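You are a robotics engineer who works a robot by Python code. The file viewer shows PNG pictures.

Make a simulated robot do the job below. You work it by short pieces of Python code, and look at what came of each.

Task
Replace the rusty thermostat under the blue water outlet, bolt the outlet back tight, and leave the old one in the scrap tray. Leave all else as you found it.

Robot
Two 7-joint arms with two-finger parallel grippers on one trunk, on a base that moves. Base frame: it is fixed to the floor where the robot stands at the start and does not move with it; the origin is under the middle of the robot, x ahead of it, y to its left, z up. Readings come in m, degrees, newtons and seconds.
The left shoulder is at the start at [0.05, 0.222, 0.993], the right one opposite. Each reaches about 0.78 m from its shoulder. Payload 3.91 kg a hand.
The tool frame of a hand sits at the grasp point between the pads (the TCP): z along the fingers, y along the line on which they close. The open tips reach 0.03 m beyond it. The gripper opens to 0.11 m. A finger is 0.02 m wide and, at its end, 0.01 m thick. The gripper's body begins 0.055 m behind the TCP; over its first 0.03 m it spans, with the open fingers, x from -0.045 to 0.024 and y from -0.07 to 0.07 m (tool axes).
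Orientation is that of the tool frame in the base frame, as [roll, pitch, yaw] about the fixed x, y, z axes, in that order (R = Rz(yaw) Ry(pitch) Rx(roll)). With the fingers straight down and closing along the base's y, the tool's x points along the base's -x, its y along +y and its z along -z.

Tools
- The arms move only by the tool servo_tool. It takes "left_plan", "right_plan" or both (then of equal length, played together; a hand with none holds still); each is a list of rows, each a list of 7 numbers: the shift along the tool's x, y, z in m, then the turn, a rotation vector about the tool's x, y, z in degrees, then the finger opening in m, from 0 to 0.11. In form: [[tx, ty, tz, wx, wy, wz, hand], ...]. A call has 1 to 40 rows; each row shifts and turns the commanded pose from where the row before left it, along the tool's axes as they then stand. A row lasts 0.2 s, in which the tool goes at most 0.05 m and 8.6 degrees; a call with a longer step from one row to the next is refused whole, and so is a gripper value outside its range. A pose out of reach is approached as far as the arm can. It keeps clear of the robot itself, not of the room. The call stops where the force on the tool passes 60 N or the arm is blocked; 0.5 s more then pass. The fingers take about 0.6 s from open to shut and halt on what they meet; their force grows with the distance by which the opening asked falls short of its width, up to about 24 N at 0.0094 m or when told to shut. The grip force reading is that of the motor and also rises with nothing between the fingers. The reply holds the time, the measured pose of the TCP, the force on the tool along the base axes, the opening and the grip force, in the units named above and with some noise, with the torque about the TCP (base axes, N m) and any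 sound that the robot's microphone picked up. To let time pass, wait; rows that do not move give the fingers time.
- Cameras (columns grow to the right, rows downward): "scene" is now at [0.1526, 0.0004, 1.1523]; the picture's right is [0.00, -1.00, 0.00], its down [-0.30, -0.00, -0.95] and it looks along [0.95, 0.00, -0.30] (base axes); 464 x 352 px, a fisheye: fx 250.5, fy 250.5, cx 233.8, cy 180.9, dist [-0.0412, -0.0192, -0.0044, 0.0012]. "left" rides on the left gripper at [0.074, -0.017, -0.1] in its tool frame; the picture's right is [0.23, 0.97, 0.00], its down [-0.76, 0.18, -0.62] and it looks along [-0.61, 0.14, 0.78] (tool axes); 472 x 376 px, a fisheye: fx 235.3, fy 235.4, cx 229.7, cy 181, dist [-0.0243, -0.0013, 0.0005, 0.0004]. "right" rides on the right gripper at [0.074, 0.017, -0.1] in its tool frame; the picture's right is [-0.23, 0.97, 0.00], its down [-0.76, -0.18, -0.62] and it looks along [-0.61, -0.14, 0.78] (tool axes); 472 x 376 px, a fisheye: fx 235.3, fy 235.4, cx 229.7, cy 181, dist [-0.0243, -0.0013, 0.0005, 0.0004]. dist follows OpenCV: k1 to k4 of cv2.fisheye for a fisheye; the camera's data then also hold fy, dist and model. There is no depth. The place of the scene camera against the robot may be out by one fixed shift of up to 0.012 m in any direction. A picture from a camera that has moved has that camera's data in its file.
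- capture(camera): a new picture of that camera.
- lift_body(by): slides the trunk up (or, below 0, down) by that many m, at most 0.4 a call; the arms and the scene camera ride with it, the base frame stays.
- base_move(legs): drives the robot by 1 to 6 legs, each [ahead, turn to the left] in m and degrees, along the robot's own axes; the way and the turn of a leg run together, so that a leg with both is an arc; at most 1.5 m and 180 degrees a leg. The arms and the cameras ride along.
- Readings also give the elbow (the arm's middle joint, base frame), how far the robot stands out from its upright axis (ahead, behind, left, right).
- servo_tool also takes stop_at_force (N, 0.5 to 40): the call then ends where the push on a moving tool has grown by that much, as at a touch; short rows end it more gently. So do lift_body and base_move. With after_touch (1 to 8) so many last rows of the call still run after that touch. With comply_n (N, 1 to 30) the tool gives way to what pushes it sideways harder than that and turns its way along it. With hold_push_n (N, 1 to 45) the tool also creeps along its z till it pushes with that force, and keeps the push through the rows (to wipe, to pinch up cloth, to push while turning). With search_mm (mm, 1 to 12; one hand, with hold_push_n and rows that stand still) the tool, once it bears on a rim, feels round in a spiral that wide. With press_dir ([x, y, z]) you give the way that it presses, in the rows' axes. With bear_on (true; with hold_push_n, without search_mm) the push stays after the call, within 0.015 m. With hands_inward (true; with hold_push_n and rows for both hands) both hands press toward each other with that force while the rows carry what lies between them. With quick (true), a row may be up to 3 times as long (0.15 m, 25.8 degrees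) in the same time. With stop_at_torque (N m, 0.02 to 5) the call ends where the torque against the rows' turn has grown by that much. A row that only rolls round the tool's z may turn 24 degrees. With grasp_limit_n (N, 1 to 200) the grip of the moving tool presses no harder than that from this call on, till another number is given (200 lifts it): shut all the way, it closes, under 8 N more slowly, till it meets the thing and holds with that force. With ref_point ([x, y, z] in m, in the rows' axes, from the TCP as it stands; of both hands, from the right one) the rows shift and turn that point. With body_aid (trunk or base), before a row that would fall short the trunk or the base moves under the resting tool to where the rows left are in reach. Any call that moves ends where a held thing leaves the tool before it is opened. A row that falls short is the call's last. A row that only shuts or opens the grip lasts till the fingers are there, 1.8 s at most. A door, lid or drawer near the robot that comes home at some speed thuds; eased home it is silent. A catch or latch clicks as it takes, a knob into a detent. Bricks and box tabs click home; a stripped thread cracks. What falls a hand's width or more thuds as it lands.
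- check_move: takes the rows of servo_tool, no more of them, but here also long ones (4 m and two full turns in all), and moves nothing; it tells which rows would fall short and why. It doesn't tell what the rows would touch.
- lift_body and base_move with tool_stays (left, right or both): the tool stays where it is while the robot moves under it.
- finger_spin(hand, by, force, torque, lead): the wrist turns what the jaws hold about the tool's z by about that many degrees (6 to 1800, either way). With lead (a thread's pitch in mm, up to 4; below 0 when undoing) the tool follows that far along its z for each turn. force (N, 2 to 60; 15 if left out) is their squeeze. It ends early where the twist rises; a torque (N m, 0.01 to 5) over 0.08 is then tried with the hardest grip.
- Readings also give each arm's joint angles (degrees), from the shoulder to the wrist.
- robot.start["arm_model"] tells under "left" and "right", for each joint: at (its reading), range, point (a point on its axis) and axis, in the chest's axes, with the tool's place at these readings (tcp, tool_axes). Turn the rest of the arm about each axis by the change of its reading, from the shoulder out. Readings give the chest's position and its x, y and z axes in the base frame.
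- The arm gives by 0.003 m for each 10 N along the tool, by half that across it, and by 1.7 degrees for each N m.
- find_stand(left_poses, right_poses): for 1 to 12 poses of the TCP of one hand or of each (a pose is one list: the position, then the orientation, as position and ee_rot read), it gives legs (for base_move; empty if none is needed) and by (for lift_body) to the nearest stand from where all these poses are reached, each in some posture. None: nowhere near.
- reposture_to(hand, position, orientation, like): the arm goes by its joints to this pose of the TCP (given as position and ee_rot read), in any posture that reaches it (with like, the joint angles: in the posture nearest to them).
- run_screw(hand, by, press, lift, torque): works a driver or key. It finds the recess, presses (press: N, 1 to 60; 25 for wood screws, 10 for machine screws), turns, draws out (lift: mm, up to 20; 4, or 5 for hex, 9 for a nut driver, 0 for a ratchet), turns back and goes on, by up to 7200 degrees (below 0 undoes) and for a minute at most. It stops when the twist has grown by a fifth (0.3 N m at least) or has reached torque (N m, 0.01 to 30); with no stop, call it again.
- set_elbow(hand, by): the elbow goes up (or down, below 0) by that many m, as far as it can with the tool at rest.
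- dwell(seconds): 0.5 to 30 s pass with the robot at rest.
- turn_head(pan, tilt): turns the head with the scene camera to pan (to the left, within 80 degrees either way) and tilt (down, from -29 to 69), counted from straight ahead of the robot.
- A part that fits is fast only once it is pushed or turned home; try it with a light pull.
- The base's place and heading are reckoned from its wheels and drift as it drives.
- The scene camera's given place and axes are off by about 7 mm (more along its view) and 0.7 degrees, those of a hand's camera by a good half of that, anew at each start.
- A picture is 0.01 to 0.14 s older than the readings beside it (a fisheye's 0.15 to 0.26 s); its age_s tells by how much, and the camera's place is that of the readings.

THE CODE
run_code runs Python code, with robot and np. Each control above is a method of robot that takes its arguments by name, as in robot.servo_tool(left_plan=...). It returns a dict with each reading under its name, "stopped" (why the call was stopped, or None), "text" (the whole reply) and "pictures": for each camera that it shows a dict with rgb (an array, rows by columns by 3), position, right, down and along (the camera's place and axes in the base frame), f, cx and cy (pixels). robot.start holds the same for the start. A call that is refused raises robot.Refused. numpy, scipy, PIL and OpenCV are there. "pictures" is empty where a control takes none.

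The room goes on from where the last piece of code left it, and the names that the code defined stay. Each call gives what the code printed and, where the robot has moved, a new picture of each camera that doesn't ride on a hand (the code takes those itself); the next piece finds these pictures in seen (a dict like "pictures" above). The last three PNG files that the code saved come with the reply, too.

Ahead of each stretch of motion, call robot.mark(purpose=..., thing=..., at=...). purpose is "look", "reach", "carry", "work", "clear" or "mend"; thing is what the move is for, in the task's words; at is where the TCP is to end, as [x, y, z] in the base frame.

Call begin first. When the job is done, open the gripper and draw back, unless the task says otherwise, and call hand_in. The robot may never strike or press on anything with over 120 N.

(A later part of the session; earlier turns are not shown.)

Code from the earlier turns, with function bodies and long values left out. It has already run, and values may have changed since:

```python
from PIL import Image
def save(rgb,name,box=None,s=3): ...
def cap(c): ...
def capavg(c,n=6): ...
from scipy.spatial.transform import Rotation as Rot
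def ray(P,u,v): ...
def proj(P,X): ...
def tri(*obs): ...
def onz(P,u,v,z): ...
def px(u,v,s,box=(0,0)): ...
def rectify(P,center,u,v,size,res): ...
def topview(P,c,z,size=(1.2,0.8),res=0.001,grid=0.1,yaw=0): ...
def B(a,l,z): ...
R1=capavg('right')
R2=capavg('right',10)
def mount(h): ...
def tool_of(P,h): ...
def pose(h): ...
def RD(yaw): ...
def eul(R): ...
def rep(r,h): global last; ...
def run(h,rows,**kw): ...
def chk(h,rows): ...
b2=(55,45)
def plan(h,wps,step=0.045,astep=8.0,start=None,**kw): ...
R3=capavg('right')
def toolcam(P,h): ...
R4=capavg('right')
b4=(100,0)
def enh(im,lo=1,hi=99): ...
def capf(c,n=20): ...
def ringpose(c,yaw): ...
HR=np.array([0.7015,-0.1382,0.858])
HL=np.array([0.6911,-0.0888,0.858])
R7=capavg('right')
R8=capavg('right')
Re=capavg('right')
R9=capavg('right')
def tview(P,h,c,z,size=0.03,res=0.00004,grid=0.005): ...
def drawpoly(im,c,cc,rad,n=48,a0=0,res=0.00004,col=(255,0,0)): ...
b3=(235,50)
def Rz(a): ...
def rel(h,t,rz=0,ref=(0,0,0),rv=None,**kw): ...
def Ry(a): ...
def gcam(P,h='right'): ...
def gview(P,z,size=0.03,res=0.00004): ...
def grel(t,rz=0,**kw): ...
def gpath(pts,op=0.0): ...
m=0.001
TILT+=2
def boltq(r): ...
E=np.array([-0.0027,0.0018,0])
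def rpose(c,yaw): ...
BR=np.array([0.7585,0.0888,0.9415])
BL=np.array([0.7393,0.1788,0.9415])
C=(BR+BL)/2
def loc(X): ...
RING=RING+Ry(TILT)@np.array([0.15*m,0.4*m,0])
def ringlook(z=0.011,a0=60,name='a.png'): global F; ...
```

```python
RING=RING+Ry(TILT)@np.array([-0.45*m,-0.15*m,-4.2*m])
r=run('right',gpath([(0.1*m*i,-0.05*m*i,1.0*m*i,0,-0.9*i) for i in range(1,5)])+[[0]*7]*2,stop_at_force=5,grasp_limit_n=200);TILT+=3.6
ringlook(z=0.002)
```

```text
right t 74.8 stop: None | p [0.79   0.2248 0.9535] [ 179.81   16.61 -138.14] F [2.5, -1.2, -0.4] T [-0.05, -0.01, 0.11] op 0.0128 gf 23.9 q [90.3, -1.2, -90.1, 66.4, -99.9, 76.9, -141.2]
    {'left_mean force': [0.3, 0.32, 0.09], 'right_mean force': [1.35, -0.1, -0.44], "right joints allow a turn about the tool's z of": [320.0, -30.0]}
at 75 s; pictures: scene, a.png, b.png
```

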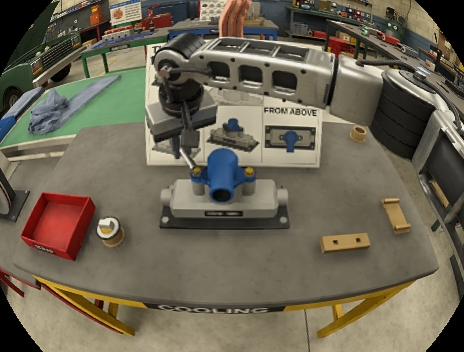

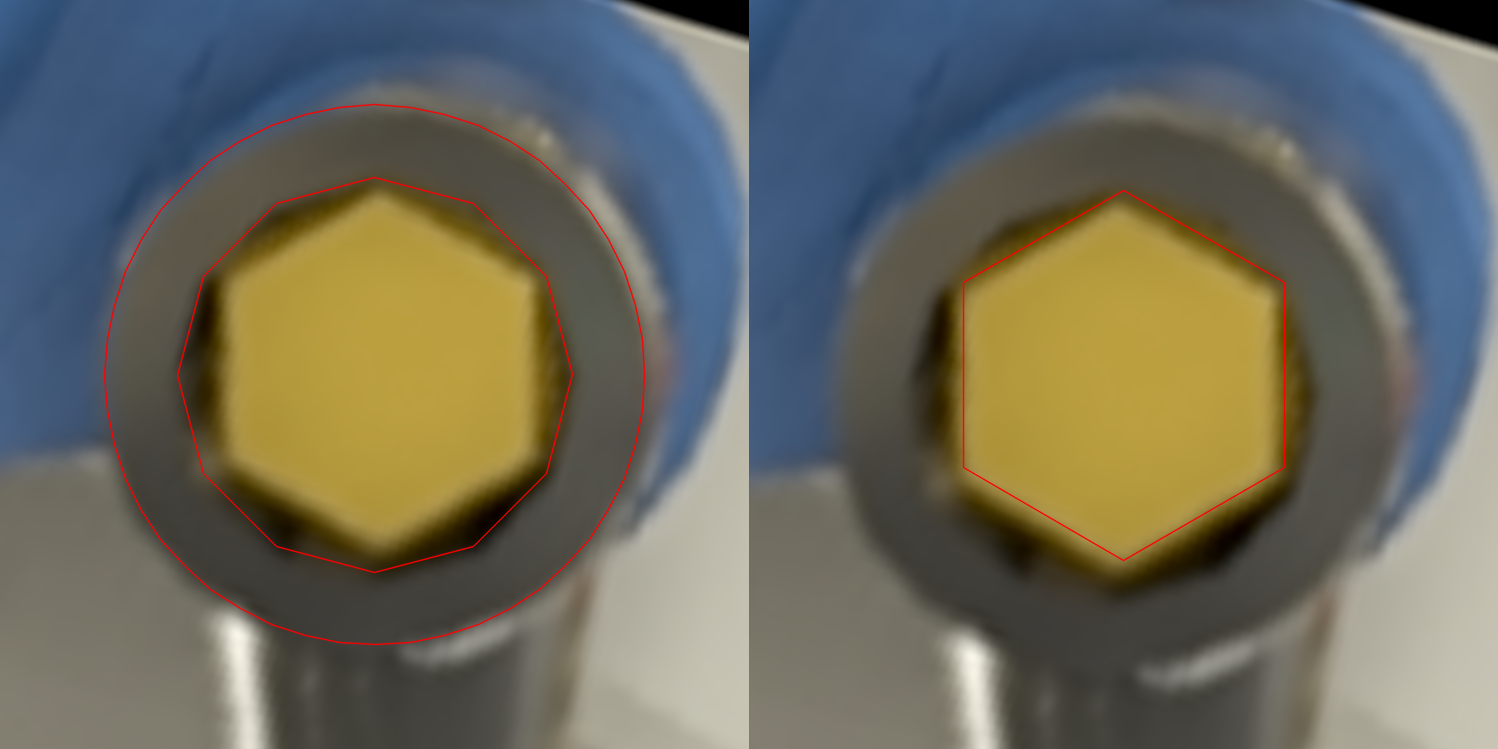

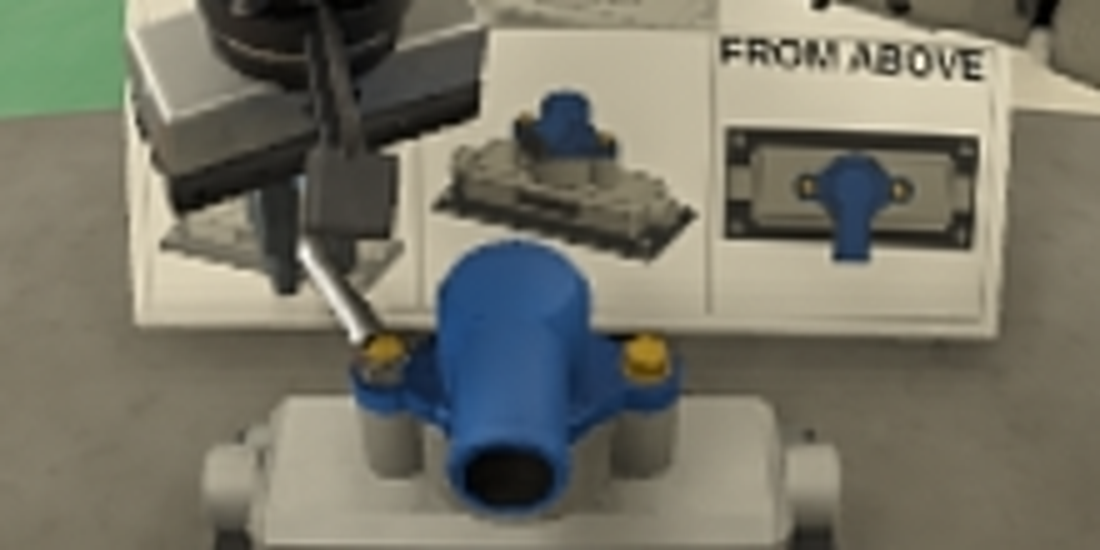

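```python
def gpath(pts,op=0.0):
    G=Ry(TILT);p=np.zeros(3);R=np.eye(3);rows=[];A=RING+E
    for x,y,z,rz,ry in pts:
        Q=G@Rz(rz)@Ry(ry)@G.T;q=A+G@np.array([x,y,z])-Q@A
        rows.append([*map(float,R.T@(q-p)),*map(float,Rot.from_matrix(R.T@Q).as_rotvec(degrees=True)),op]);p,R=q,Q
    return rows
def boltq(r):
    p,R=pose('right');Fo=np.array(r.get('right_mean force',r['right_contact_force']));T=np.array(r['right_wrist_torque'])
    return round(float((T+np.cross(-R@(RING+E),Fo))[2]),3),((R@Ry(TILT)).T@Fo).round(1)
p,R=pose('right');print('bolt L',p+R@(RING+E),r['right_position'])
robot.mark(purpose='work',thing='loosen the left bolt with the spanner',at=list(rpose(BL,251)[0]))
for st in([-2,-4],[-2,-4],[-3,-6,-9,-12,-15,-18,-21]):
    r=run('right',gpath([(0,0,0,a,0) for a in st]),stop_at_force=30);print('TORQUE',boltq(r))
    if r['stopped']: break
ringlook(z=0.002);p,R=pose('right');print('bolt L',p+R@(RING+E),r['right_position'])
```

```text
bolt L [0.73894981 0.17795475 0.94172401] [0.7909, 0.2242, 0.9548]
right t 75.6 stop: None | p [0.7873 0.2266 0.9536] [-179.96   16.79 -134.24] F [2.4, 0.9, -1.7] T [0.05, -0.08, 0.07] op 0.0128 gf 24.3 q [90.2, -1.3, -89.9, 66.6, -99.4, 76.4, -144.8]
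    {"right joints allow a turn about the tool's z of": [340.0, -20.0]}
TORQUE (-0.007, array([-2.3, -1.1,  1.7]))
right t 76.3 stop: None | p [0.784  0.2293 0.9554] [-179.99   17.05 -130.48] F [1.9, -0.6, -2.7] T [0.05, -0.04, -0.01] op 0.0128 gf 24.5 q [90.0, -1.2, -89.6, 67.0, -98.9, 75.7, -148.5]
    {"right joints allow a turn about the tool's z of": [330.0, -20.0]}
TORQUE (-0.138, array([-0.8, -1.8,  2.7]))
right t 78.2 stop: None | p [0.7619 0.2428 0.9551] [ 179.79   16.64 -109.2 ] F [2.0, -0.8, -1.6] T [0.05, -0.03, 0.12] op 0.0128 gf 24.2 q [88.9, -1.9, -87.9, 66.8, -94.6, 75.2, -170.0]
    {"right joints allow a turn about the tool's z of": [360.0, 0.0]}
TORQUE (-0.029, array([ 0.1, -2.2,  1.6]))
bolt L [0.73988153 0.17715491 0.94333217] [0.7636, 0.2437, 0.9544]
at 78 s; pictures: scene, a.png, b.png
```

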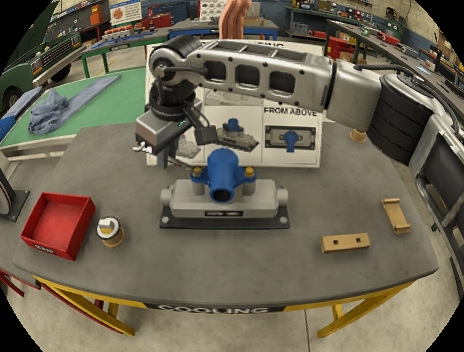

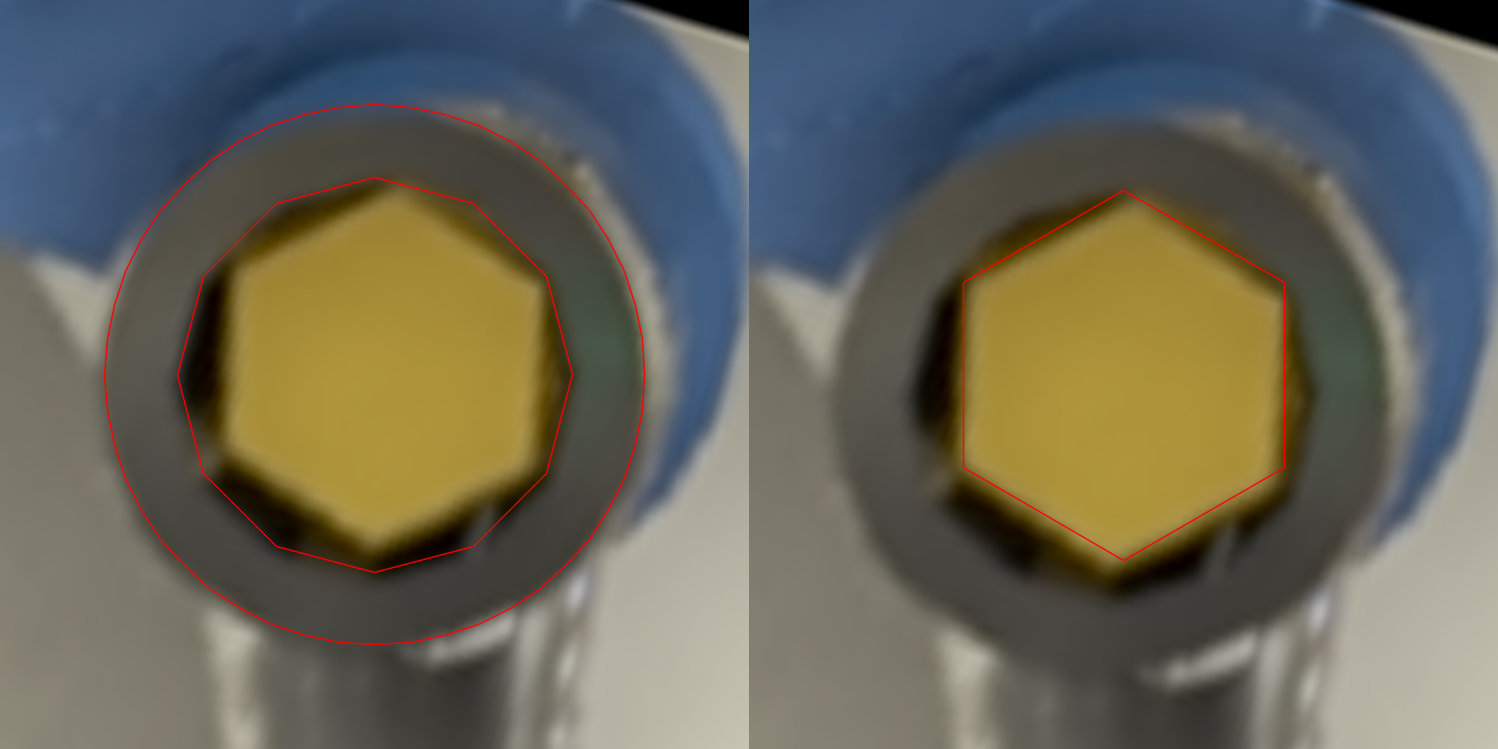

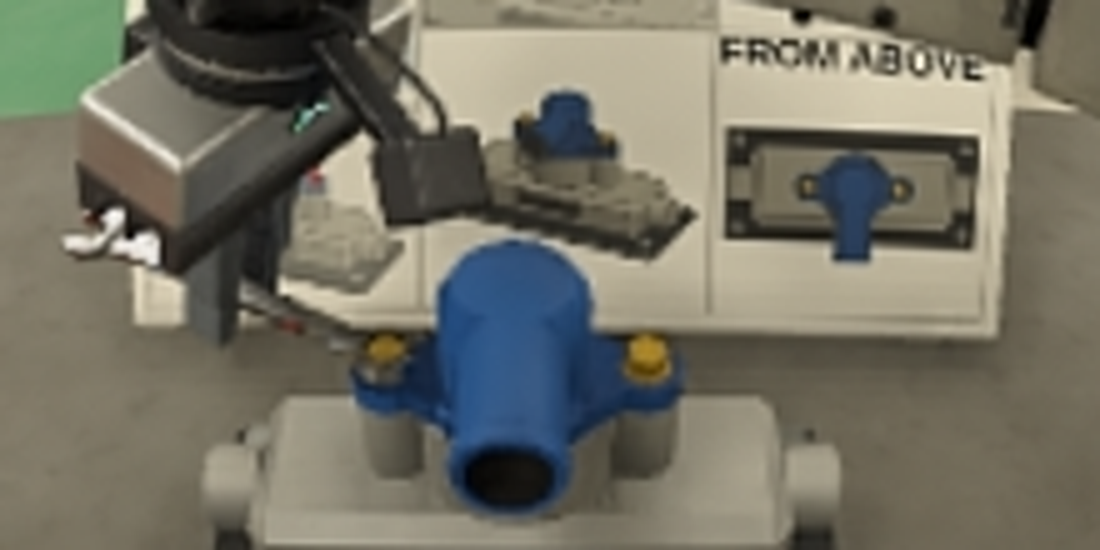

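```python
BL=np.array([0.7398,0.1778,0.9415])
SPR=np.array([0.7150,-0.2710,0.861])
robot.mark(purpose='carry',thing='spanner back to its rest',at=list(rpose(SPR,191.8)[0]))
r=run('right',gpath([(0,-0.5*m,-0.3*m,0.7,0),(0,-0.6*m,-2*m,1.5,0),(0,-0.6*m,-5*m,1.5,0),(0,-0.6*m,-9*m,1.5,0),(0,-0.6*m,-15*m,1.5,0)]),grasp_limit_n=15)
ringlook(z=0.015)
if not r['stopped'] and abs(r['right_contact_force'][2])<2.5:
    rows=plan('right',[rpose(BL+[0,0,0.075],245),rpose([0.715,0.0,1.015],205),rpose(SPR+[0,0,0.05],191.8),rpose(SPR+[0,0,0.008],191.8)],step=0.025,astep=5,blend=0.025)
    r=run('right',rows)
    Rf=capavg('right');save(Rf['rgb'],'c.png',(100,0,380,240),s=4)
    S=capavg('scene');save(S['rgb'],'b.png',(340,120,464,270),s=6)
```

```text
right t 79.5 stop: None | p [0.764  0.2421 0.9701] [ 179.88   16.87 -110.66] F [-0.7, 0.0, -0.6] T [0.0, 0.02, -0.01] op 0.0128 gf 15.3 q [90.4, -1.7, -87.0, 67.1, -94.0, 76.3, -168.3]
    {"right joints allow a turn about the tool's z of": [340.0, 0.0]}
right t 85.2 stop: None | p [ 0.7823 -0.2571  0.8823] [-179.66   16.63 -168.02] F [0.2, 0.8, -0.9] T [0.01, 0.02, 0.0] op 0.0128 gf 15.0 q [78.4, 81.4, -91.5, 113.6, -107.0, 65.3, -143.9]
    {"right joints allow a turn about the tool's z of": [310.0, -20.0]}
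at 85 s; pictures: scene, a.png, c.png, b.png
```

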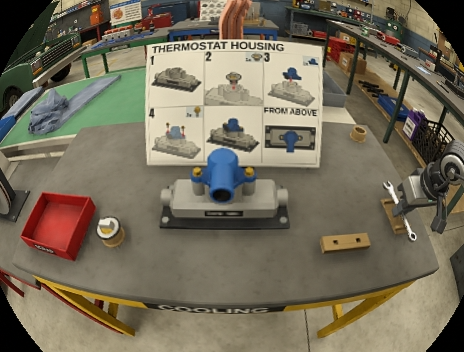

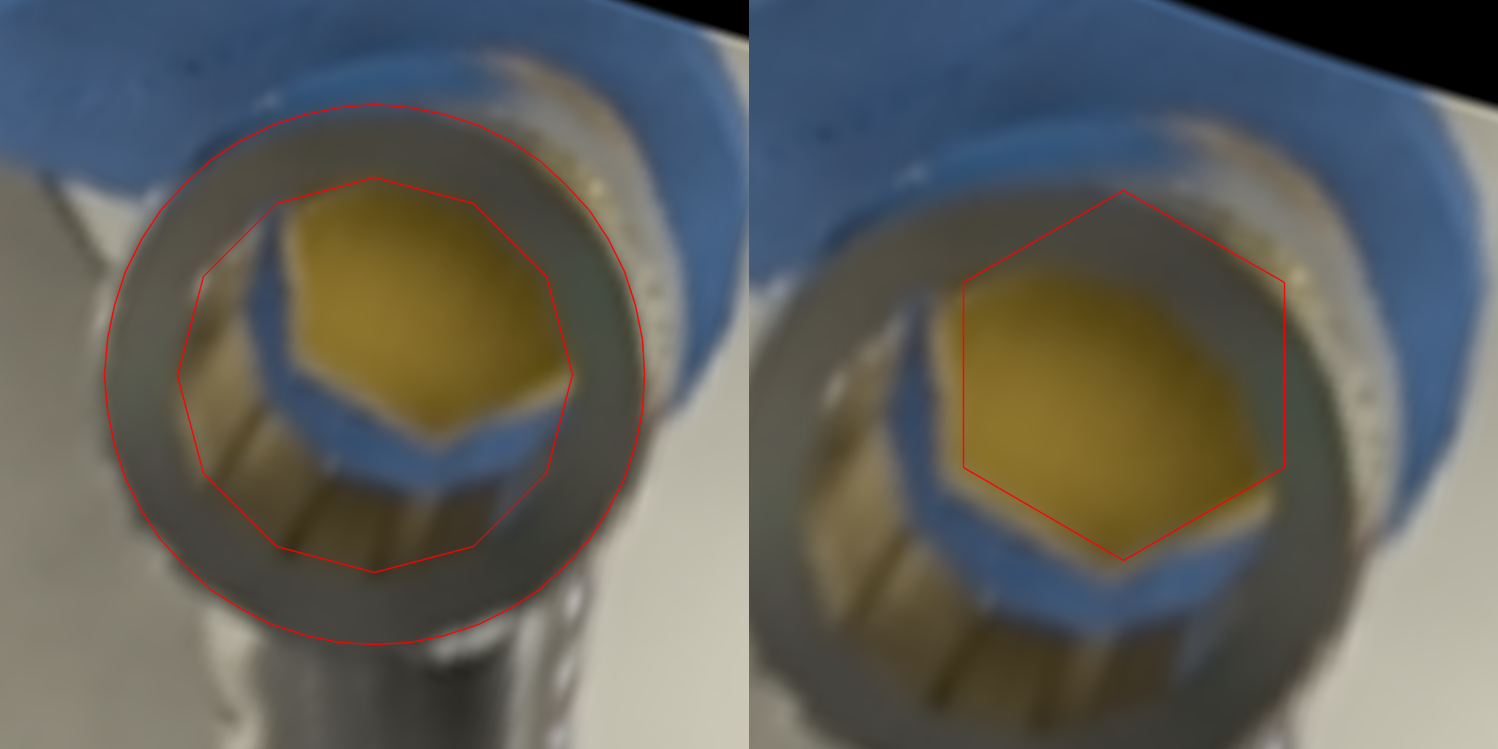

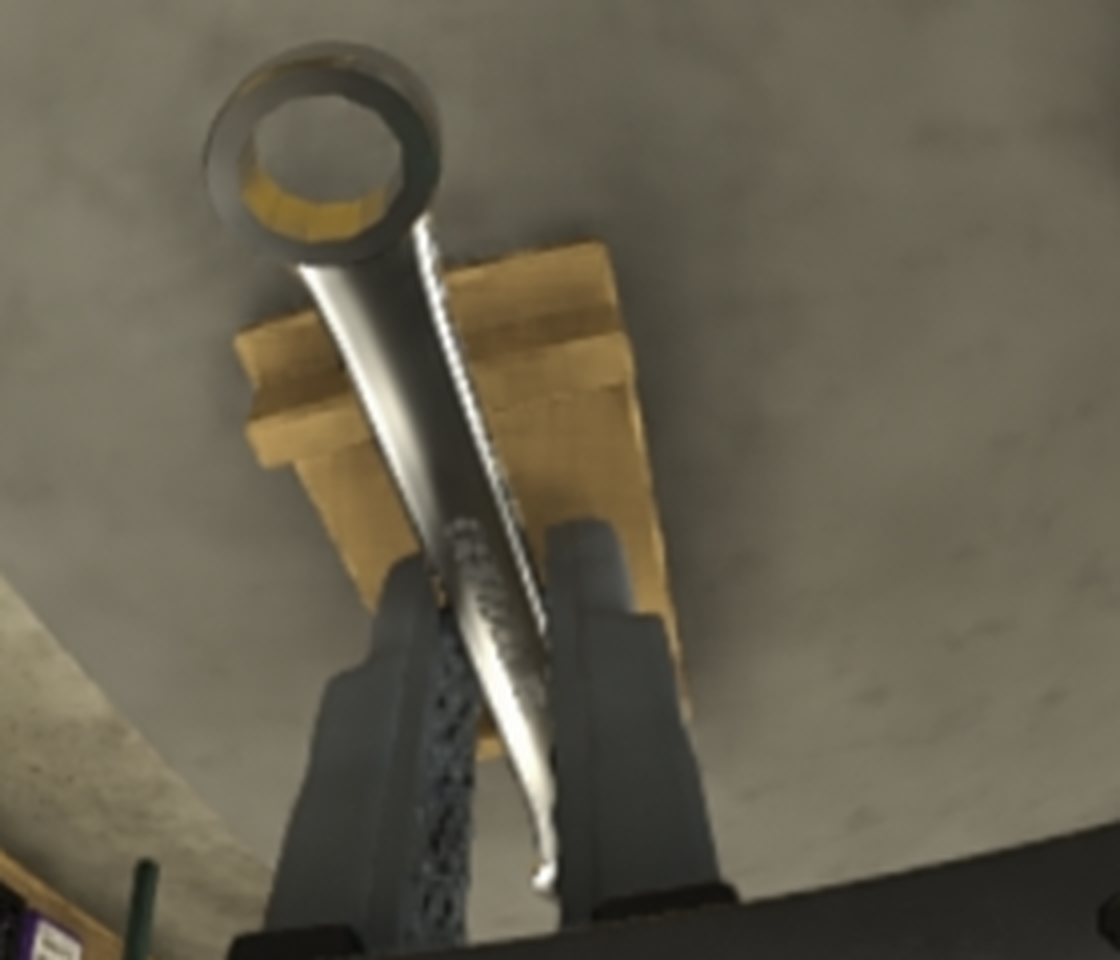

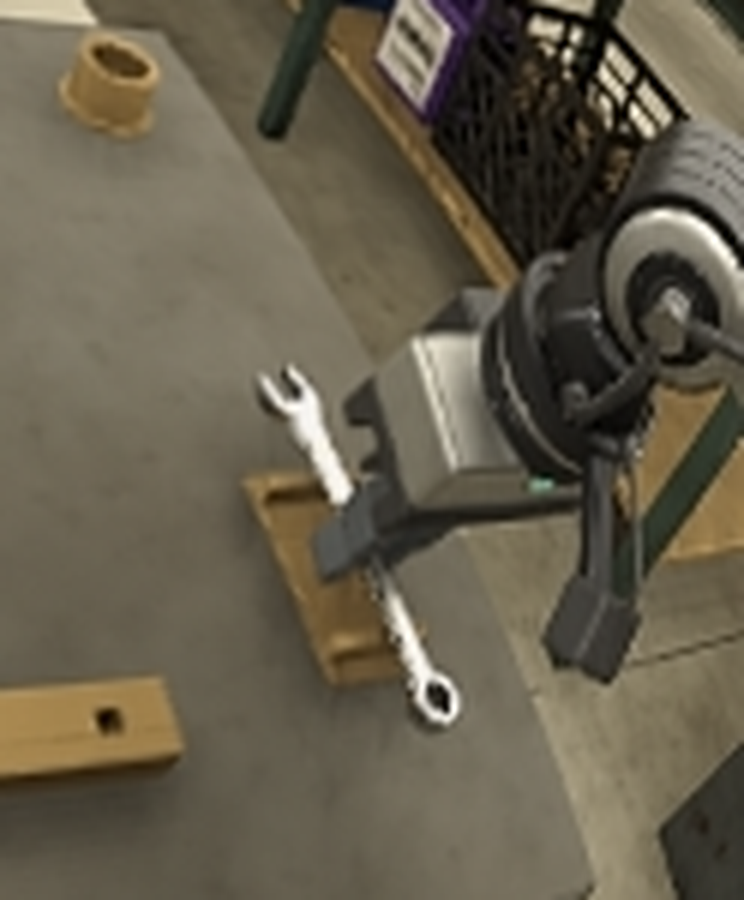

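```python
r=run('right',gpath([(0,0.5*m,2*m,0,0)]+[(0,0.5*m,(3+1.2*i)*m,0,0) for i in range(8)]),stop_at_force=3)
robot.mark(purpose='clear',thing='spanner on its rest',at=[0.78,-0.257,0.93])
r=run('right',[[0,0,0,0,0,0,0.026]])
Rg=capavg('right');save(Rg['rgb'],'c.png',(100,0,380,240),s=3)
p,R=pose('right')
robot.mark(purpose='reach',thing='right bolt of the outlet',at=[BR[0],BR[1],0.965])
rows=plan('right',[(p+[-0.008,0,0.06],RD(191.8)@Ry(-12)),(BR+[0,-0.005,0.085],90),(BR+[0,0,0.042],85)],step=0.04,op=0.022,opfrac=(0.4,0.8),blend=0.03,hold=1)
r=run('right',rows);print(r['right_position'])
R10=capavg('right');save(R10['rgb'],'a.png',(100,0,380,240),s=5)
S=capavg('scene');save(S['rgb'],'b.png',(160,100,320,220),s=7)
```

```text
right t 87.0 stop: stopped in row 6 (right hand): the force on the tool changed by as much as was asked; the commanded pose now lies on the row's line, as far along as the tool got | p [ 0.782  -0.2561  0.8759] [ 179.91   16.64 -168.21] F [-0.7, -0.1, 0.7] T [0.01, 0.0, -0.05] op 0.0128 gf 14.5 q [77.7, 81.3, -91.8, 113.3, -107.2, 64.1, -143.9]
    {"right joints allow a turn about the tool's z of": [310.0, -30.0], 'stopped in row 6 (right hand)': "the force on the tool changed by as much as was asked; the commanded pose now lies on the row's line, as far along as the tool got"}
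right t 87.5 stop: None | p [ 0.7819 -0.2561  0.8758] [ 179.91   16.64 -168.21] F [0.4, 0.2, 0.4] T [0.03, 0.03, 0.04] op 0.0262 gf 0.1 q [77.7, 81.3, -91.7, 113.3, -107.2, 64.1, -143.9]
    {'left_mean force': [0.07, -0.15, -0.14], 'right_mean force': [0.13, 0.17, 0.02], "right joints allow a turn about the tool's z of": [310.0, -30.0]}
right t 91.3 stop: None | p [0.7574 0.0893 0.9802] [179.8    0.4   84.87] F [0.5, 0.1, -0.2] T [-0.02, 0.01, 0.0] op 0.0228 gf 0.0 q [90.7, 17.3, -84.0, 85.9, -90.0, 96.6, -4.3]
    {"right joints allow a turn about the tool's z of": [170.0, -160.0]}
[0.7585, 0.0902, 0.9824]
at 91 s; pictures: scene, c.png, a.png, b.png
```

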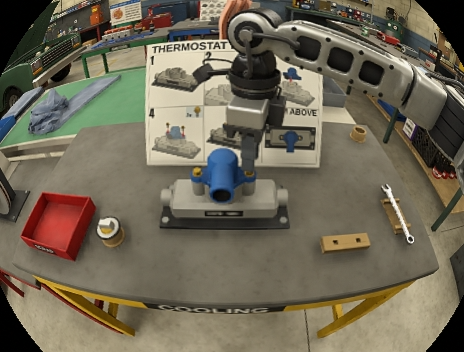

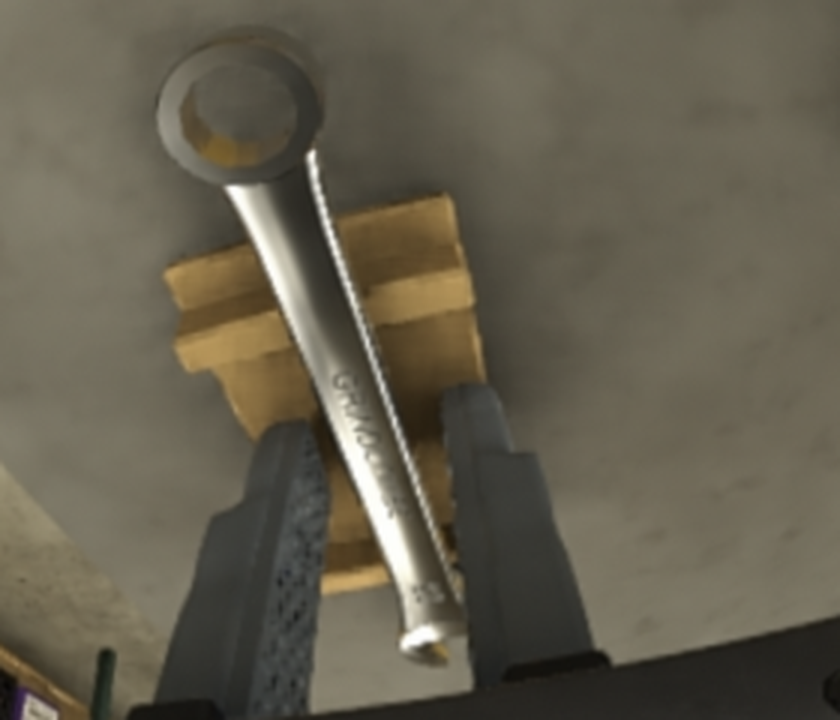

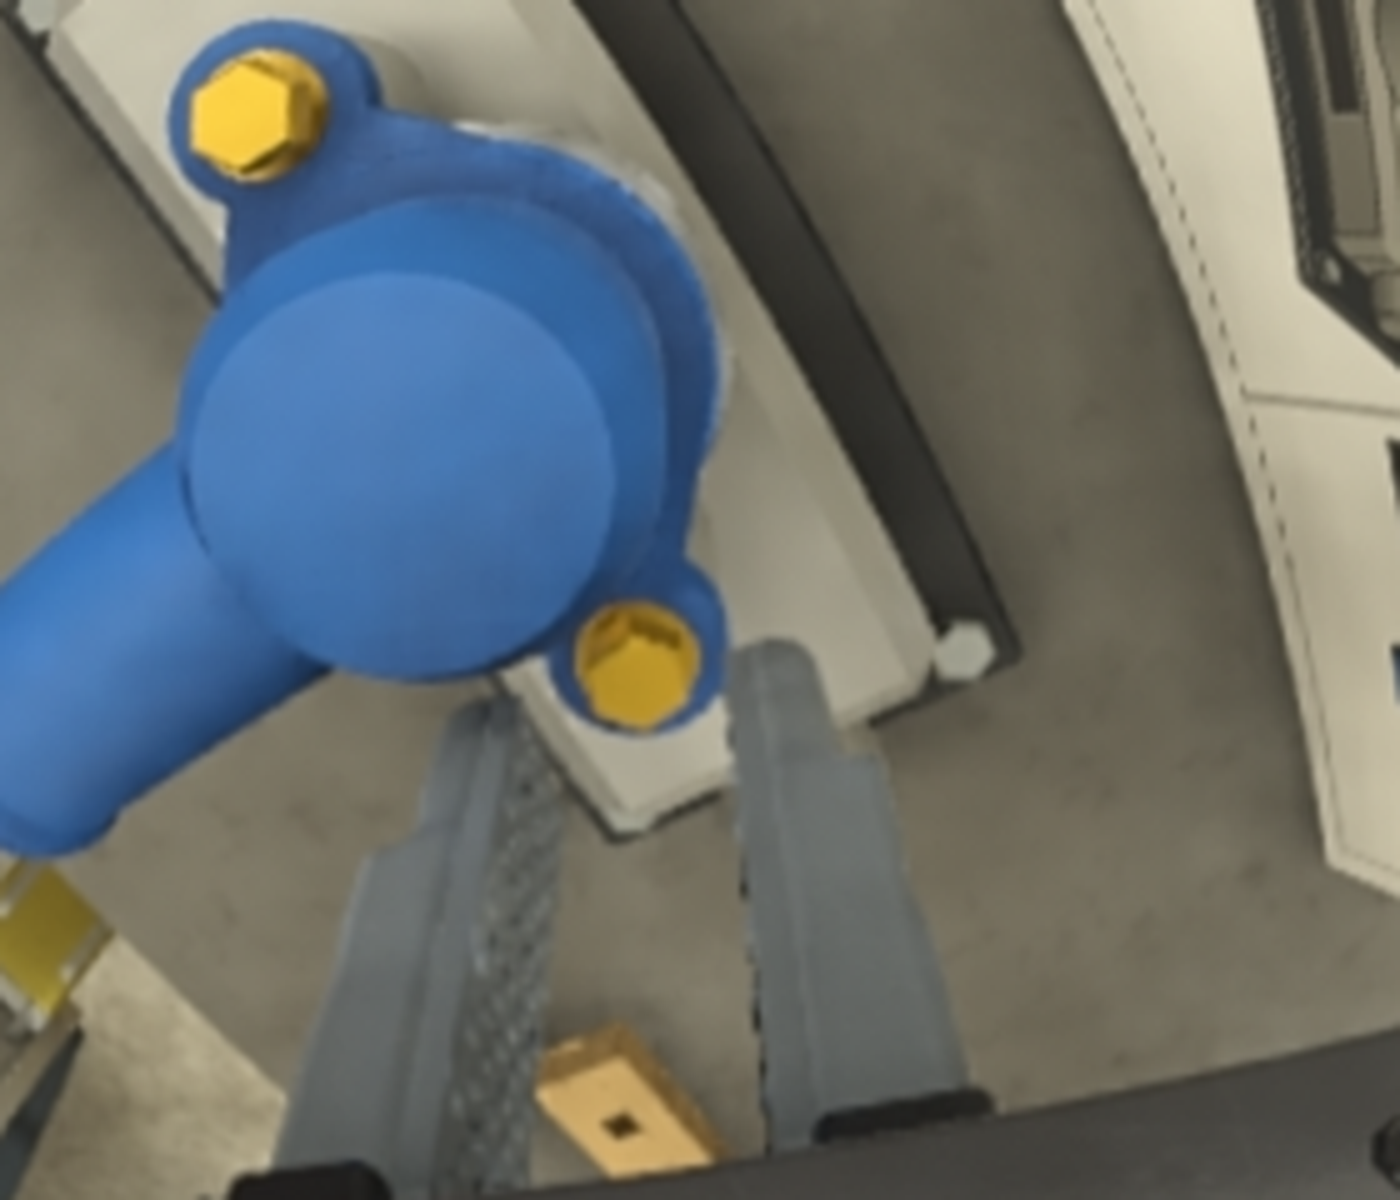

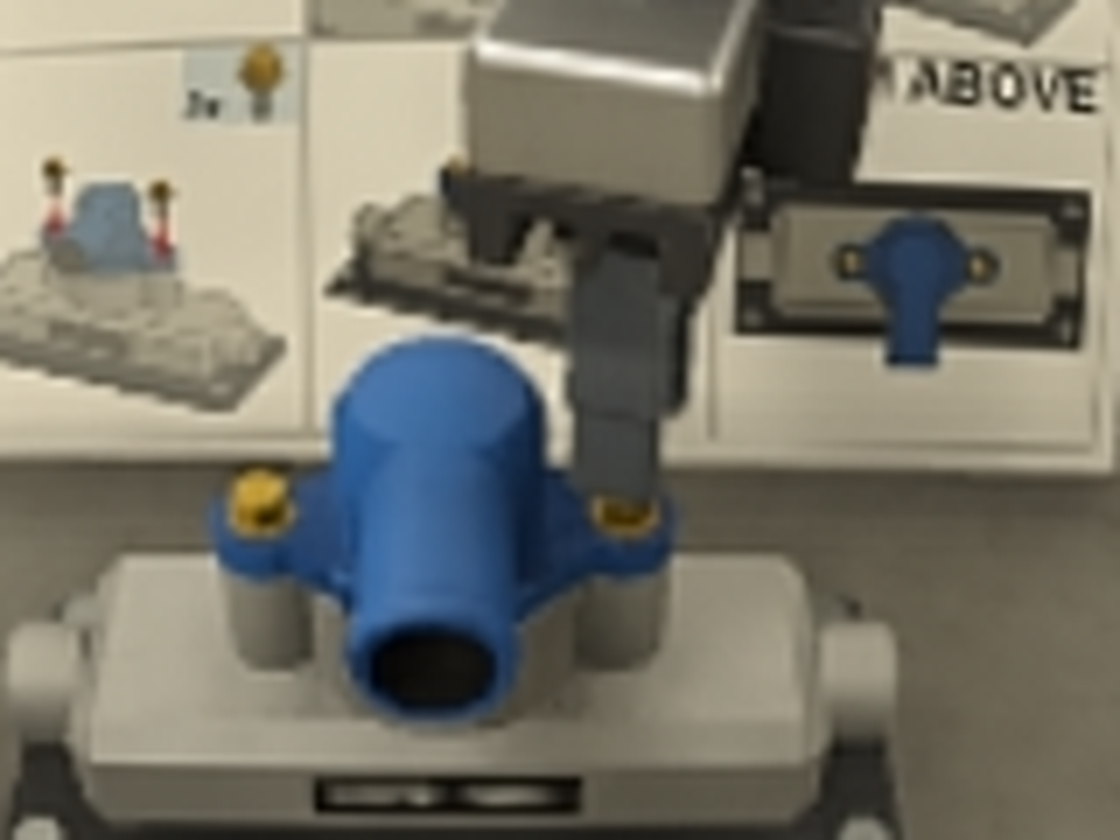

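```python
from scipy.optimize import least_squares
def fake(p,e,h='right'):
    R=Rot.from_euler('xyz',e,degrees=True).as_matrix();t,M=mount(h);Q={k:R1[k] for k in('f','fy','cx','cy','dist')}
    Q['position']=np.array(p)+R@t;Q['right'],Q['down'],Q['along']=(R@M).T;return Q
TC=toolcam(R1,'right')
def g2px(ring,tilt,g): return tuple(proj(TC,np.array(ring)+Ry(tilt)@np.array(g)*m))
OBS=[(R1,{'BR':px(252,611,10,b3),'BL':px(816,518,10,b3),'HR':px(623,246,8,b2),'HL':px(811,176,8,b2),'pb2':px(449,243,2),'pb1':px(427,162,2)}),
(R2,{'BR':px(504,172,2),'BL':px(589,157,2),'HR':px(308,124,2),'HL':px(347,111,2),'pb1':px(436,134,2),'pb2':px(452,197,2)}),
(R3,{'HR':px(1104,54,3),'HL':px(1228,67,3),'pb1':px(1375,235,3),'pb2':px(1346,416,3),'p1':px(178,632,10,(170,0)),'p2':px(775,485,10,(170,0))}),
(R4,{'p1':px(347,457,5,b4),'p2':px(788,349,5,b4)}),
(R7,{'p1':px(94,1130,5,b4),'p2':px(110,948,5,b4),'HR':px(100,210,5,b4)}),
(R8,{'HR':px(62,292,5,b4),'p2':px(102,1068,5,b4)}),
(Re,{'p1':px(315,530,5,b4),'p2':px(783,407,5,b4)}),
(Rf,{'p1':px(245,424,4,b4),'p2':px(628,332,4,b4)}),
(R9,{'BR':tuple(proj(TC,[0.0806,0.0002,0.054])),'pb2':px(927,270,5,b4)}),
(R10,{'BR':px(641,681,5,b4),'BL':px(241,117,5,b4),'pb2':px(965,652,5,b4),'HL':px(623,1127,5,b4)}),
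(fake([0.7358,0.0201,0.9626],[-179.93,5.02,71.32]),{'BR':g2px([0.0764,-0.0014,0.0055],5.2,[0.5,-1.0,6.5])}),
(fake([0.7535,0.0191,0.9624],[-179.89,9.1,86.26]),{'BR':g2px([0.0749,-0.0027,0.0006],9.2,[-0.7,0.1,7])}),
(fake([0.7752,0.0195,0.9586],[-179.76,11.29,103.28]),{'BR':g2px([0.07438,-0.0029,-0.00079],11.2,[-0.4,-0.5,7])}),
(fake([0.7837,0.0244,0.9546],[179.99,13.49,112.16]),{'BR':g2px([0.07342,-0.0031,-0.00446],13.2,[0.6,0.5,0])}),
(fake([0.8144,0.0467,0.9543],[-179.63,13.35,142.63]),{'BR':g2px([0.07381,-0.0025,-0.00455],13.2,[0.5,-0.3,0])}),
(fake([0.8132,0.0468,0.9721],[179.93,13.14,141.05]),{'BR':g2px([0.07381,-0.0025,-0.00455],13.2,[0.2,-2.1,15])}),
(fake([0.792,0.2258,0.9653],[179.98,13.35,-137.88]),{'BL':g2px([0.07386,-0.0024,-0.00456],13.2,[1.2,-0.7,13])}),
(fake([0.7912,0.2244,0.9603],[-179.98,13.15,-137.68]),{'BL':g2px([0.07386,-0.0024,-0.00456],13.2,[-0.1,0,8])}),
(fake([0.79,0.2248,0.9535],[179.81,16.61,-138.14]),{'BL':g2px(RING,16.8,[0.2,0.1,0])}),
(fake([0.7619,0.2428,0.9551],[179.79,16.64,-109.2]),{'BL':g2px(RING,16.8,[0.3,0.3,0])}),
(fake([0.764,0.2421,0.9701],[179.88,16.87,-110.66]),{'BL':g2px(RING,16.8,[-0.4,-0.7,15])}),
]
def BA(OBS,h,init,tips=[]):
    names=list(init);t0,M0=mount(h);n=len(OBS);tp=[tool_of(P,h) for P,_ in OBS]
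    def cam(x,p,R):
        Q={k:OBS[0][0][k] for k in('f','fy','cx','cy','dist')};Q['position']=p+R@(t0+x[:3]);Q['right'],Q['down'],Q['along']=(R@Rot.from_rotvec(x[3:6]).as_matrix()@M0).T;return Q
    def res(x):
        X=x[6:6+3*len(names)].reshape(-1,3);D=x[6+3*len(names):].reshape(-1,6);o=[x[:3]/0.003,x[3:6]/0.006,(D[:,:3]/0.0009).ravel(),(D[:,3:]/0.0025).ravel()]
        for (P,ob),(p,R),d in zip(OBS,tp,D):
            Q=cam(x,p+d[:3],Rot.from_rotvec(d[3:]).as_matrix()@R)
            for k,uv in ob.items(): o.append((proj(Q,X[names.index(k)])-uv)/0.5)
        Q=cam(x,np.zeros(3),np.eye(3))
        for Xt,uv in tips:o.append((proj(Q,Xt)-uv)/1.5)
        return np.concatenate(o)
    x0=np.r_[np.zeros(6),np.ravel([init[k] for k in names]),np.zeros(6*n)]
    s=least_squares(res,x0,x_scale=1e-3,loss='soft_l1');cov=np.linalg.inv(s.jac.T@s.jac);sd=np.sqrt(np.diag(cov))
    print('cost',s.cost,'dt',(s.x[:3]*1000).round(2),(sd[:3]*1000).round(2),'dr',np.degrees(s.x[3:6]).round(2),np.degrees(sd[3:6]).round(2))
    X=dict(zip(names,s.x[6:6+3*len(names)].reshape(-1,3)))
    for k in names:print(k,X[k].round(4))
    return s.x[:6],X
init=dict(BR=BR,BL=BL,HR=HR,HL=HL,pb1=[0.728,0.014,0.857],pb2=[0.81,0.033,0.857],p1=[0.753,-0.29,0.854],p2=[0.742,-0.241,0.854])
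xr,XR=BA(OBS,'right',init)
CAL={'right':xr,'left':np.zeros(6)}
def ccam(P,h,tool=False):
    p,R=(np.zeros(3),np.eye(3)) if tool else tool_of(P,h);t0,M0=mount(h);x=CAL[h];Q=dict(P)
    Q['position']=p+R@(t0+x[:3]);Q['right'],Q['down'],Q['along']=(R@Rot.from_rotvec(x[3:6]).as_matrix()@M0).T;return Q
T=ccam(R10,'right',True)
for z in(0.028,0.03):print(onz(T,*px(557,430,3),z),onz(T,*px(798,380,3),z),onz(T,*px(284,311,2),z),onz(T,*px(634,237,2),z))
print('bolt in tool',onz(T,*px(641,681,5,b4),0.04),onz(T,*px(241,117,5,b4),0.04))
print('dome top',tri((ccam(R10,'right'),*px(402,475,5,b4)),(ccam(R1,'right'),*px(592,640,10,b3))))
C10=ccam(R10,'right')
Image.fromarray(np.hstack([topview(C10,C,z,(0.14,0.14),0.0002,0.02) for z in(0.975,0.932)])).save('a.png')
```

```text
cost 16.66492854723639 dt [-3.29  1.46  0.87] [0.68 0.68 2.2 ] dr [-0.04  0.09  0.26] [0.15 0.15 0.15]
BR [0.7579 0.0892 0.9432]
BL [0.7395 0.1773 0.9434]
HR [ 0.7034 -0.1355  0.8583]
HL [ 0.6931 -0.0864  0.8593]
pb1 [0.7306 0.0159 0.857 ]
pb2 [0.8127 0.0326 0.8581]
p1 [ 0.7546 -0.2884  0.8569]
p2 [ 0.7443 -0.2397  0.8573]
[ 0.0083 -0.0245  0.028 ] [0.008  0.0259 0.028 ] [ 0.0075 -0.0567  0.028 ] [0.0075 0.0581 0.028 ]
[ 0.0074 -0.0252  0.03  ] [0.007 0.026 0.03 ] [ 0.0065 -0.0579  0.03  ] [0.0065 0.0587 0.03  ]
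bolt in tool [0.0007 0.0008 0.04  ] [ 0.0866 -0.0257  0.04  ]
dome top (array([0.7505, 0.135 , 0.9744]), [0.0, 0.0])
at 91 s; pictures: a.png
```

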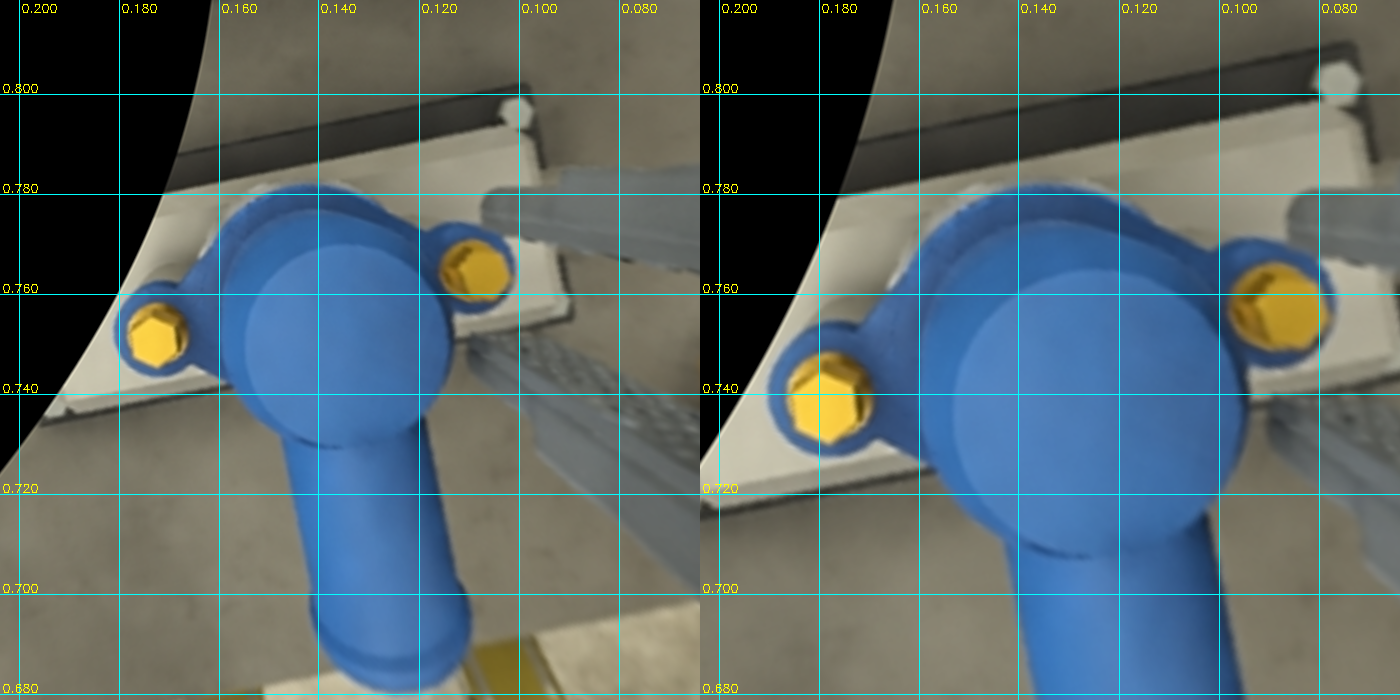

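```python
BR=np.array([0.7579,0.0892,0.942]);BL=np.array([0.7395,0.1773,0.942]);C=(BR+BL)/2
HR=XR['HR'].copy();HL=XR['HL'].copy()
def tf(r,h='right'):
    p,R=pose(h);return (R.T@np.array(r.get(h+'_mean force',r[h+'_contact_force']))).round(1),(R.T@np.array(r[h+'_wrist_torque'])).round(2)
r=run('right',rel('right',[0.0005,0.0003,0.0155],step=0.005),stop_at_force=5);print(r['right_position'])
robot.mark(purpose='work',thing='unscrew the right bolt of the outlet',at=[BR[0],BR[1],0.97])
r=run('right',[[0]*7]*3,grasp_limit_n=200);print(tf(r))
Ra=capavg('right')
r=run('right',[[0,0,0,0,0,-15.7,0]]*3+[[0]*7]*2);print(tf(r),r['right_position'])
Rb=capavg('right')
save(np.hstack([Ra['rgb'][60:220,150:290],Rb['rgb'][60:220,150:290]]),'a.png',s=5)
```

```text
right t 92.6 stop: None | p [0.7585 0.0884 0.9663] [179.81   0.28  85.  ] F [-0.5, -0.2, -0.4] T [-0.01, -0.02, 0.01] op 0.0228 gf 0.1 q [89.3, 17.6, -84.9, 86.3, -91.2, 95.1, -4.5]
    {"right joints allow a turn about the tool's z of": [170.0, -160.0]}
[0.7593, 0.0906, 0.966]
right t 93.6 stop: None | p [0.7582 0.0885 0.9662] [179.88   0.3   84.98] F [-1.4, -0.1, 0.7] T [-0.03, 0.05, 0.0] op 0.0118 gf 24.1 q [89.2, 17.6, -84.9, 86.3, -91.2, 95.1, -4.4]
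    {'left_mean force': [-0.18, 0.13, -0.09], 'right_mean force': [-0.81, 0.27, 0.17], "right joints allow a turn about the tool's z of": [170.0, -160.0]}
(array([ 0.2, -0.8, -0.2]), array([ 0.05, -0.03, -0.  ]))
right t 94.7 stop: None | p [0.7577 0.0883 0.9672] [179.92   0.21 132.16] F [-3.4, -0.2, -0.2] T [0.01, 0.09, -0.01] op 0.0118 gf 23.9 q [89.4, 17.7, -85.0, 86.5, -91.1, 94.9, -51.6]
    {'left_mean force': [0.41, -0.17, 0.11], 'right_mean force': [-1.99, 0.28, -0.07], "right joints allow a turn about the tool's z of": [220.0, -120.0]}
(array([ 1.5, -1.3,  0.1]), array([0.06, 0.07, 0.01])) [0.7588, 0.0906, 0.9661]
at 95 s; pictures: scene, a.png
```

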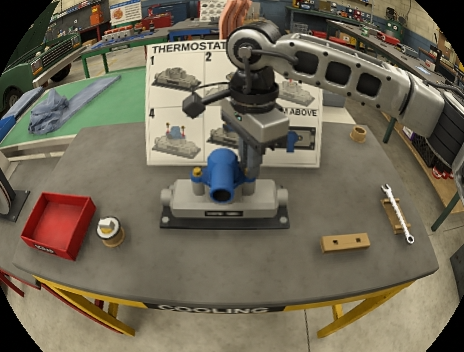

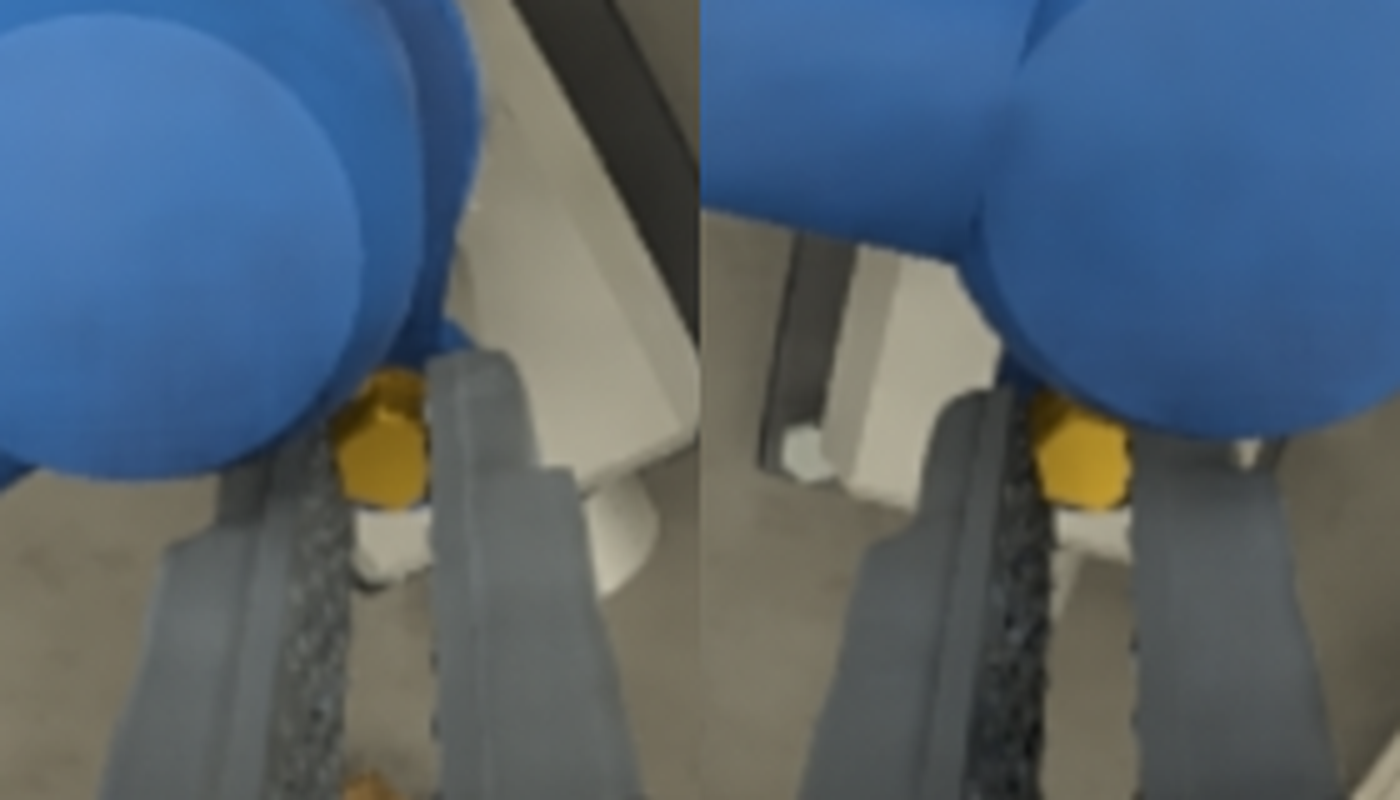

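```python
OP=0.02
def stroke(sgn):
    return [[0,0,0,0,0,0,OP]]+[[0,0,0,0,0,-sgn*20,OP]]*3+[[0]*7]+[[0,0,0,0,0,sgn*20,0]]*3
def unscrew(n,lift,dxy=(0,0)):
    rows=[]
    for i in range(n): rows+=stroke(-1)
    rows+=[[dxy[0],dxy[1],-lift,0,0,0,0]]+[[0]*7]*3
    r=run('right',rows);print('  tool F,T',tf(r),r['right_position']);return r
ims=[Rb['rgb'][110:190,190:270]];NS=1
for i in range(2):
    r=unscrew(4,0.0008,(0.0002,-0.0002) if i==0 else (0,0));NS+=4
    ims.append(capavg('right')['rgb'][110:190,190:270])
    if r['stopped'] or r['right_opening']>0.0128: break
save(np.hstack(ims),'a.png',s=6)
```

```text
right t 105.5 stop: None | p [0.7579 0.0901 0.967 ] [-1.7995e+02  1.0000e-01  1.3229e+02] F [-2.4, -0.3, -0.9] T [-0.05, 0.06, 0.03] op 0.0118 gf 24.1 q [88.8, 17.6, -84.2, 86.4, -91.5, 95.4, -51.7]
    {'left_mean force': [0.27, -0.03, -0.18], 'right_mean force': [-2.42, -1.06, 0.23], "right joints allow a turn about the tool's z of": [220.0, -120.0]}
  tool F,T (array([ 0.8, -2.5, -0.2]), array([ 0.08,  0.  , -0.03])) [0.7587, 0.0904, 0.968]
right t 116.1 stop: None | p [0.7581 0.0885 0.9675] [-1.7996e+02 -8.0000e-02  1.3220e+02] F [-0.5, -0.2, -0.7] T [-0.01, -0.05, 0.0] op 0.0118 gf 23.6 q [89.0, 17.8, -84.4, 86.4, -91.2, 95.3, -51.7]
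    {'left_mean force': [-0.38, -0.23, 0.09], 'right_mean force': [0.24, 0.04, 0.34], "right joints allow a turn about the tool's z of": [220.0, -120.0]}
  tool F,T (array([-0.1,  0.2, -0.3]), array([-0.03, -0.04, -0.  ])) [0.7586, 0.0909, 0.9684]
at 116 s; pictures: scene, a.png
```

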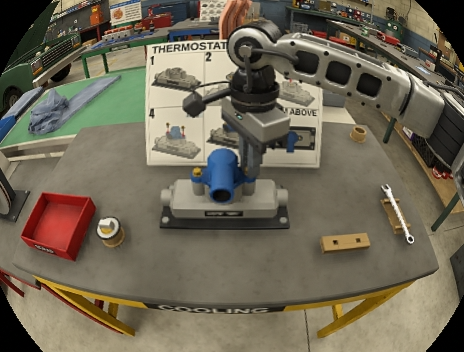

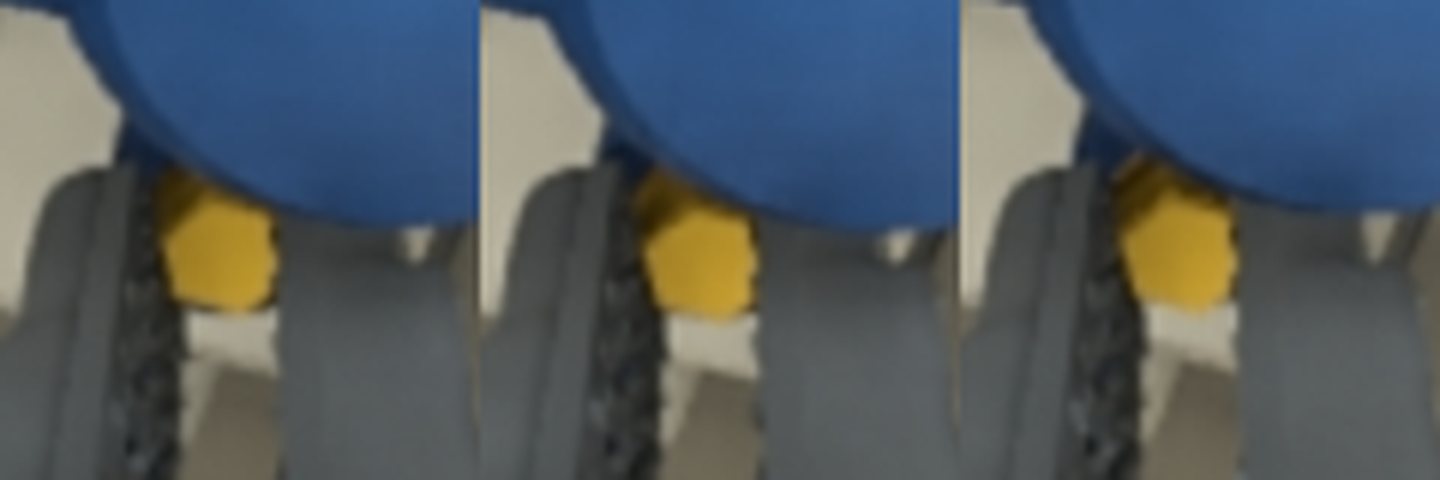

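```python
r=run('right',[[0,0,-0.001,0,0,0,0]]*2+[[0]*7]*3);print(tf(r),r['right_position'])
ims.append(capavg('right')['rgb'][110:190,190:270]);save(np.hstack(ims[-3:]),'a.png',s=6)
S=capavg('scene');save(S['rgb'],'b.png',(180,130,290,210),s=9)
```

```text
right t 117.2 stop: None | p [0.7577 0.0887 0.9679] [-1.7982e+02 -1.0000e-01  1.3216e+02] F [-1.2, 0.6, -8.1] T [0.01, 0.01, -0.04] op 0.0118 gf 24.2 q [89.1, 17.7, -84.4, 86.4, -91.1, 95.4, -51.6]
    {'left_mean force': [-0.16, 0.3, 0.08], 'right_mean force': [-0.28, -0.12, -7.38], "right joints allow a turn about the tool's z of": [220.0, -120.0]}
(array([ 0.1, -0.3,  7.4]), array([0.  , 0.01, 0.04])) [0.7586, 0.0909, 0.9684]
at 117 s; pictures: scene, a.png, b.png
```

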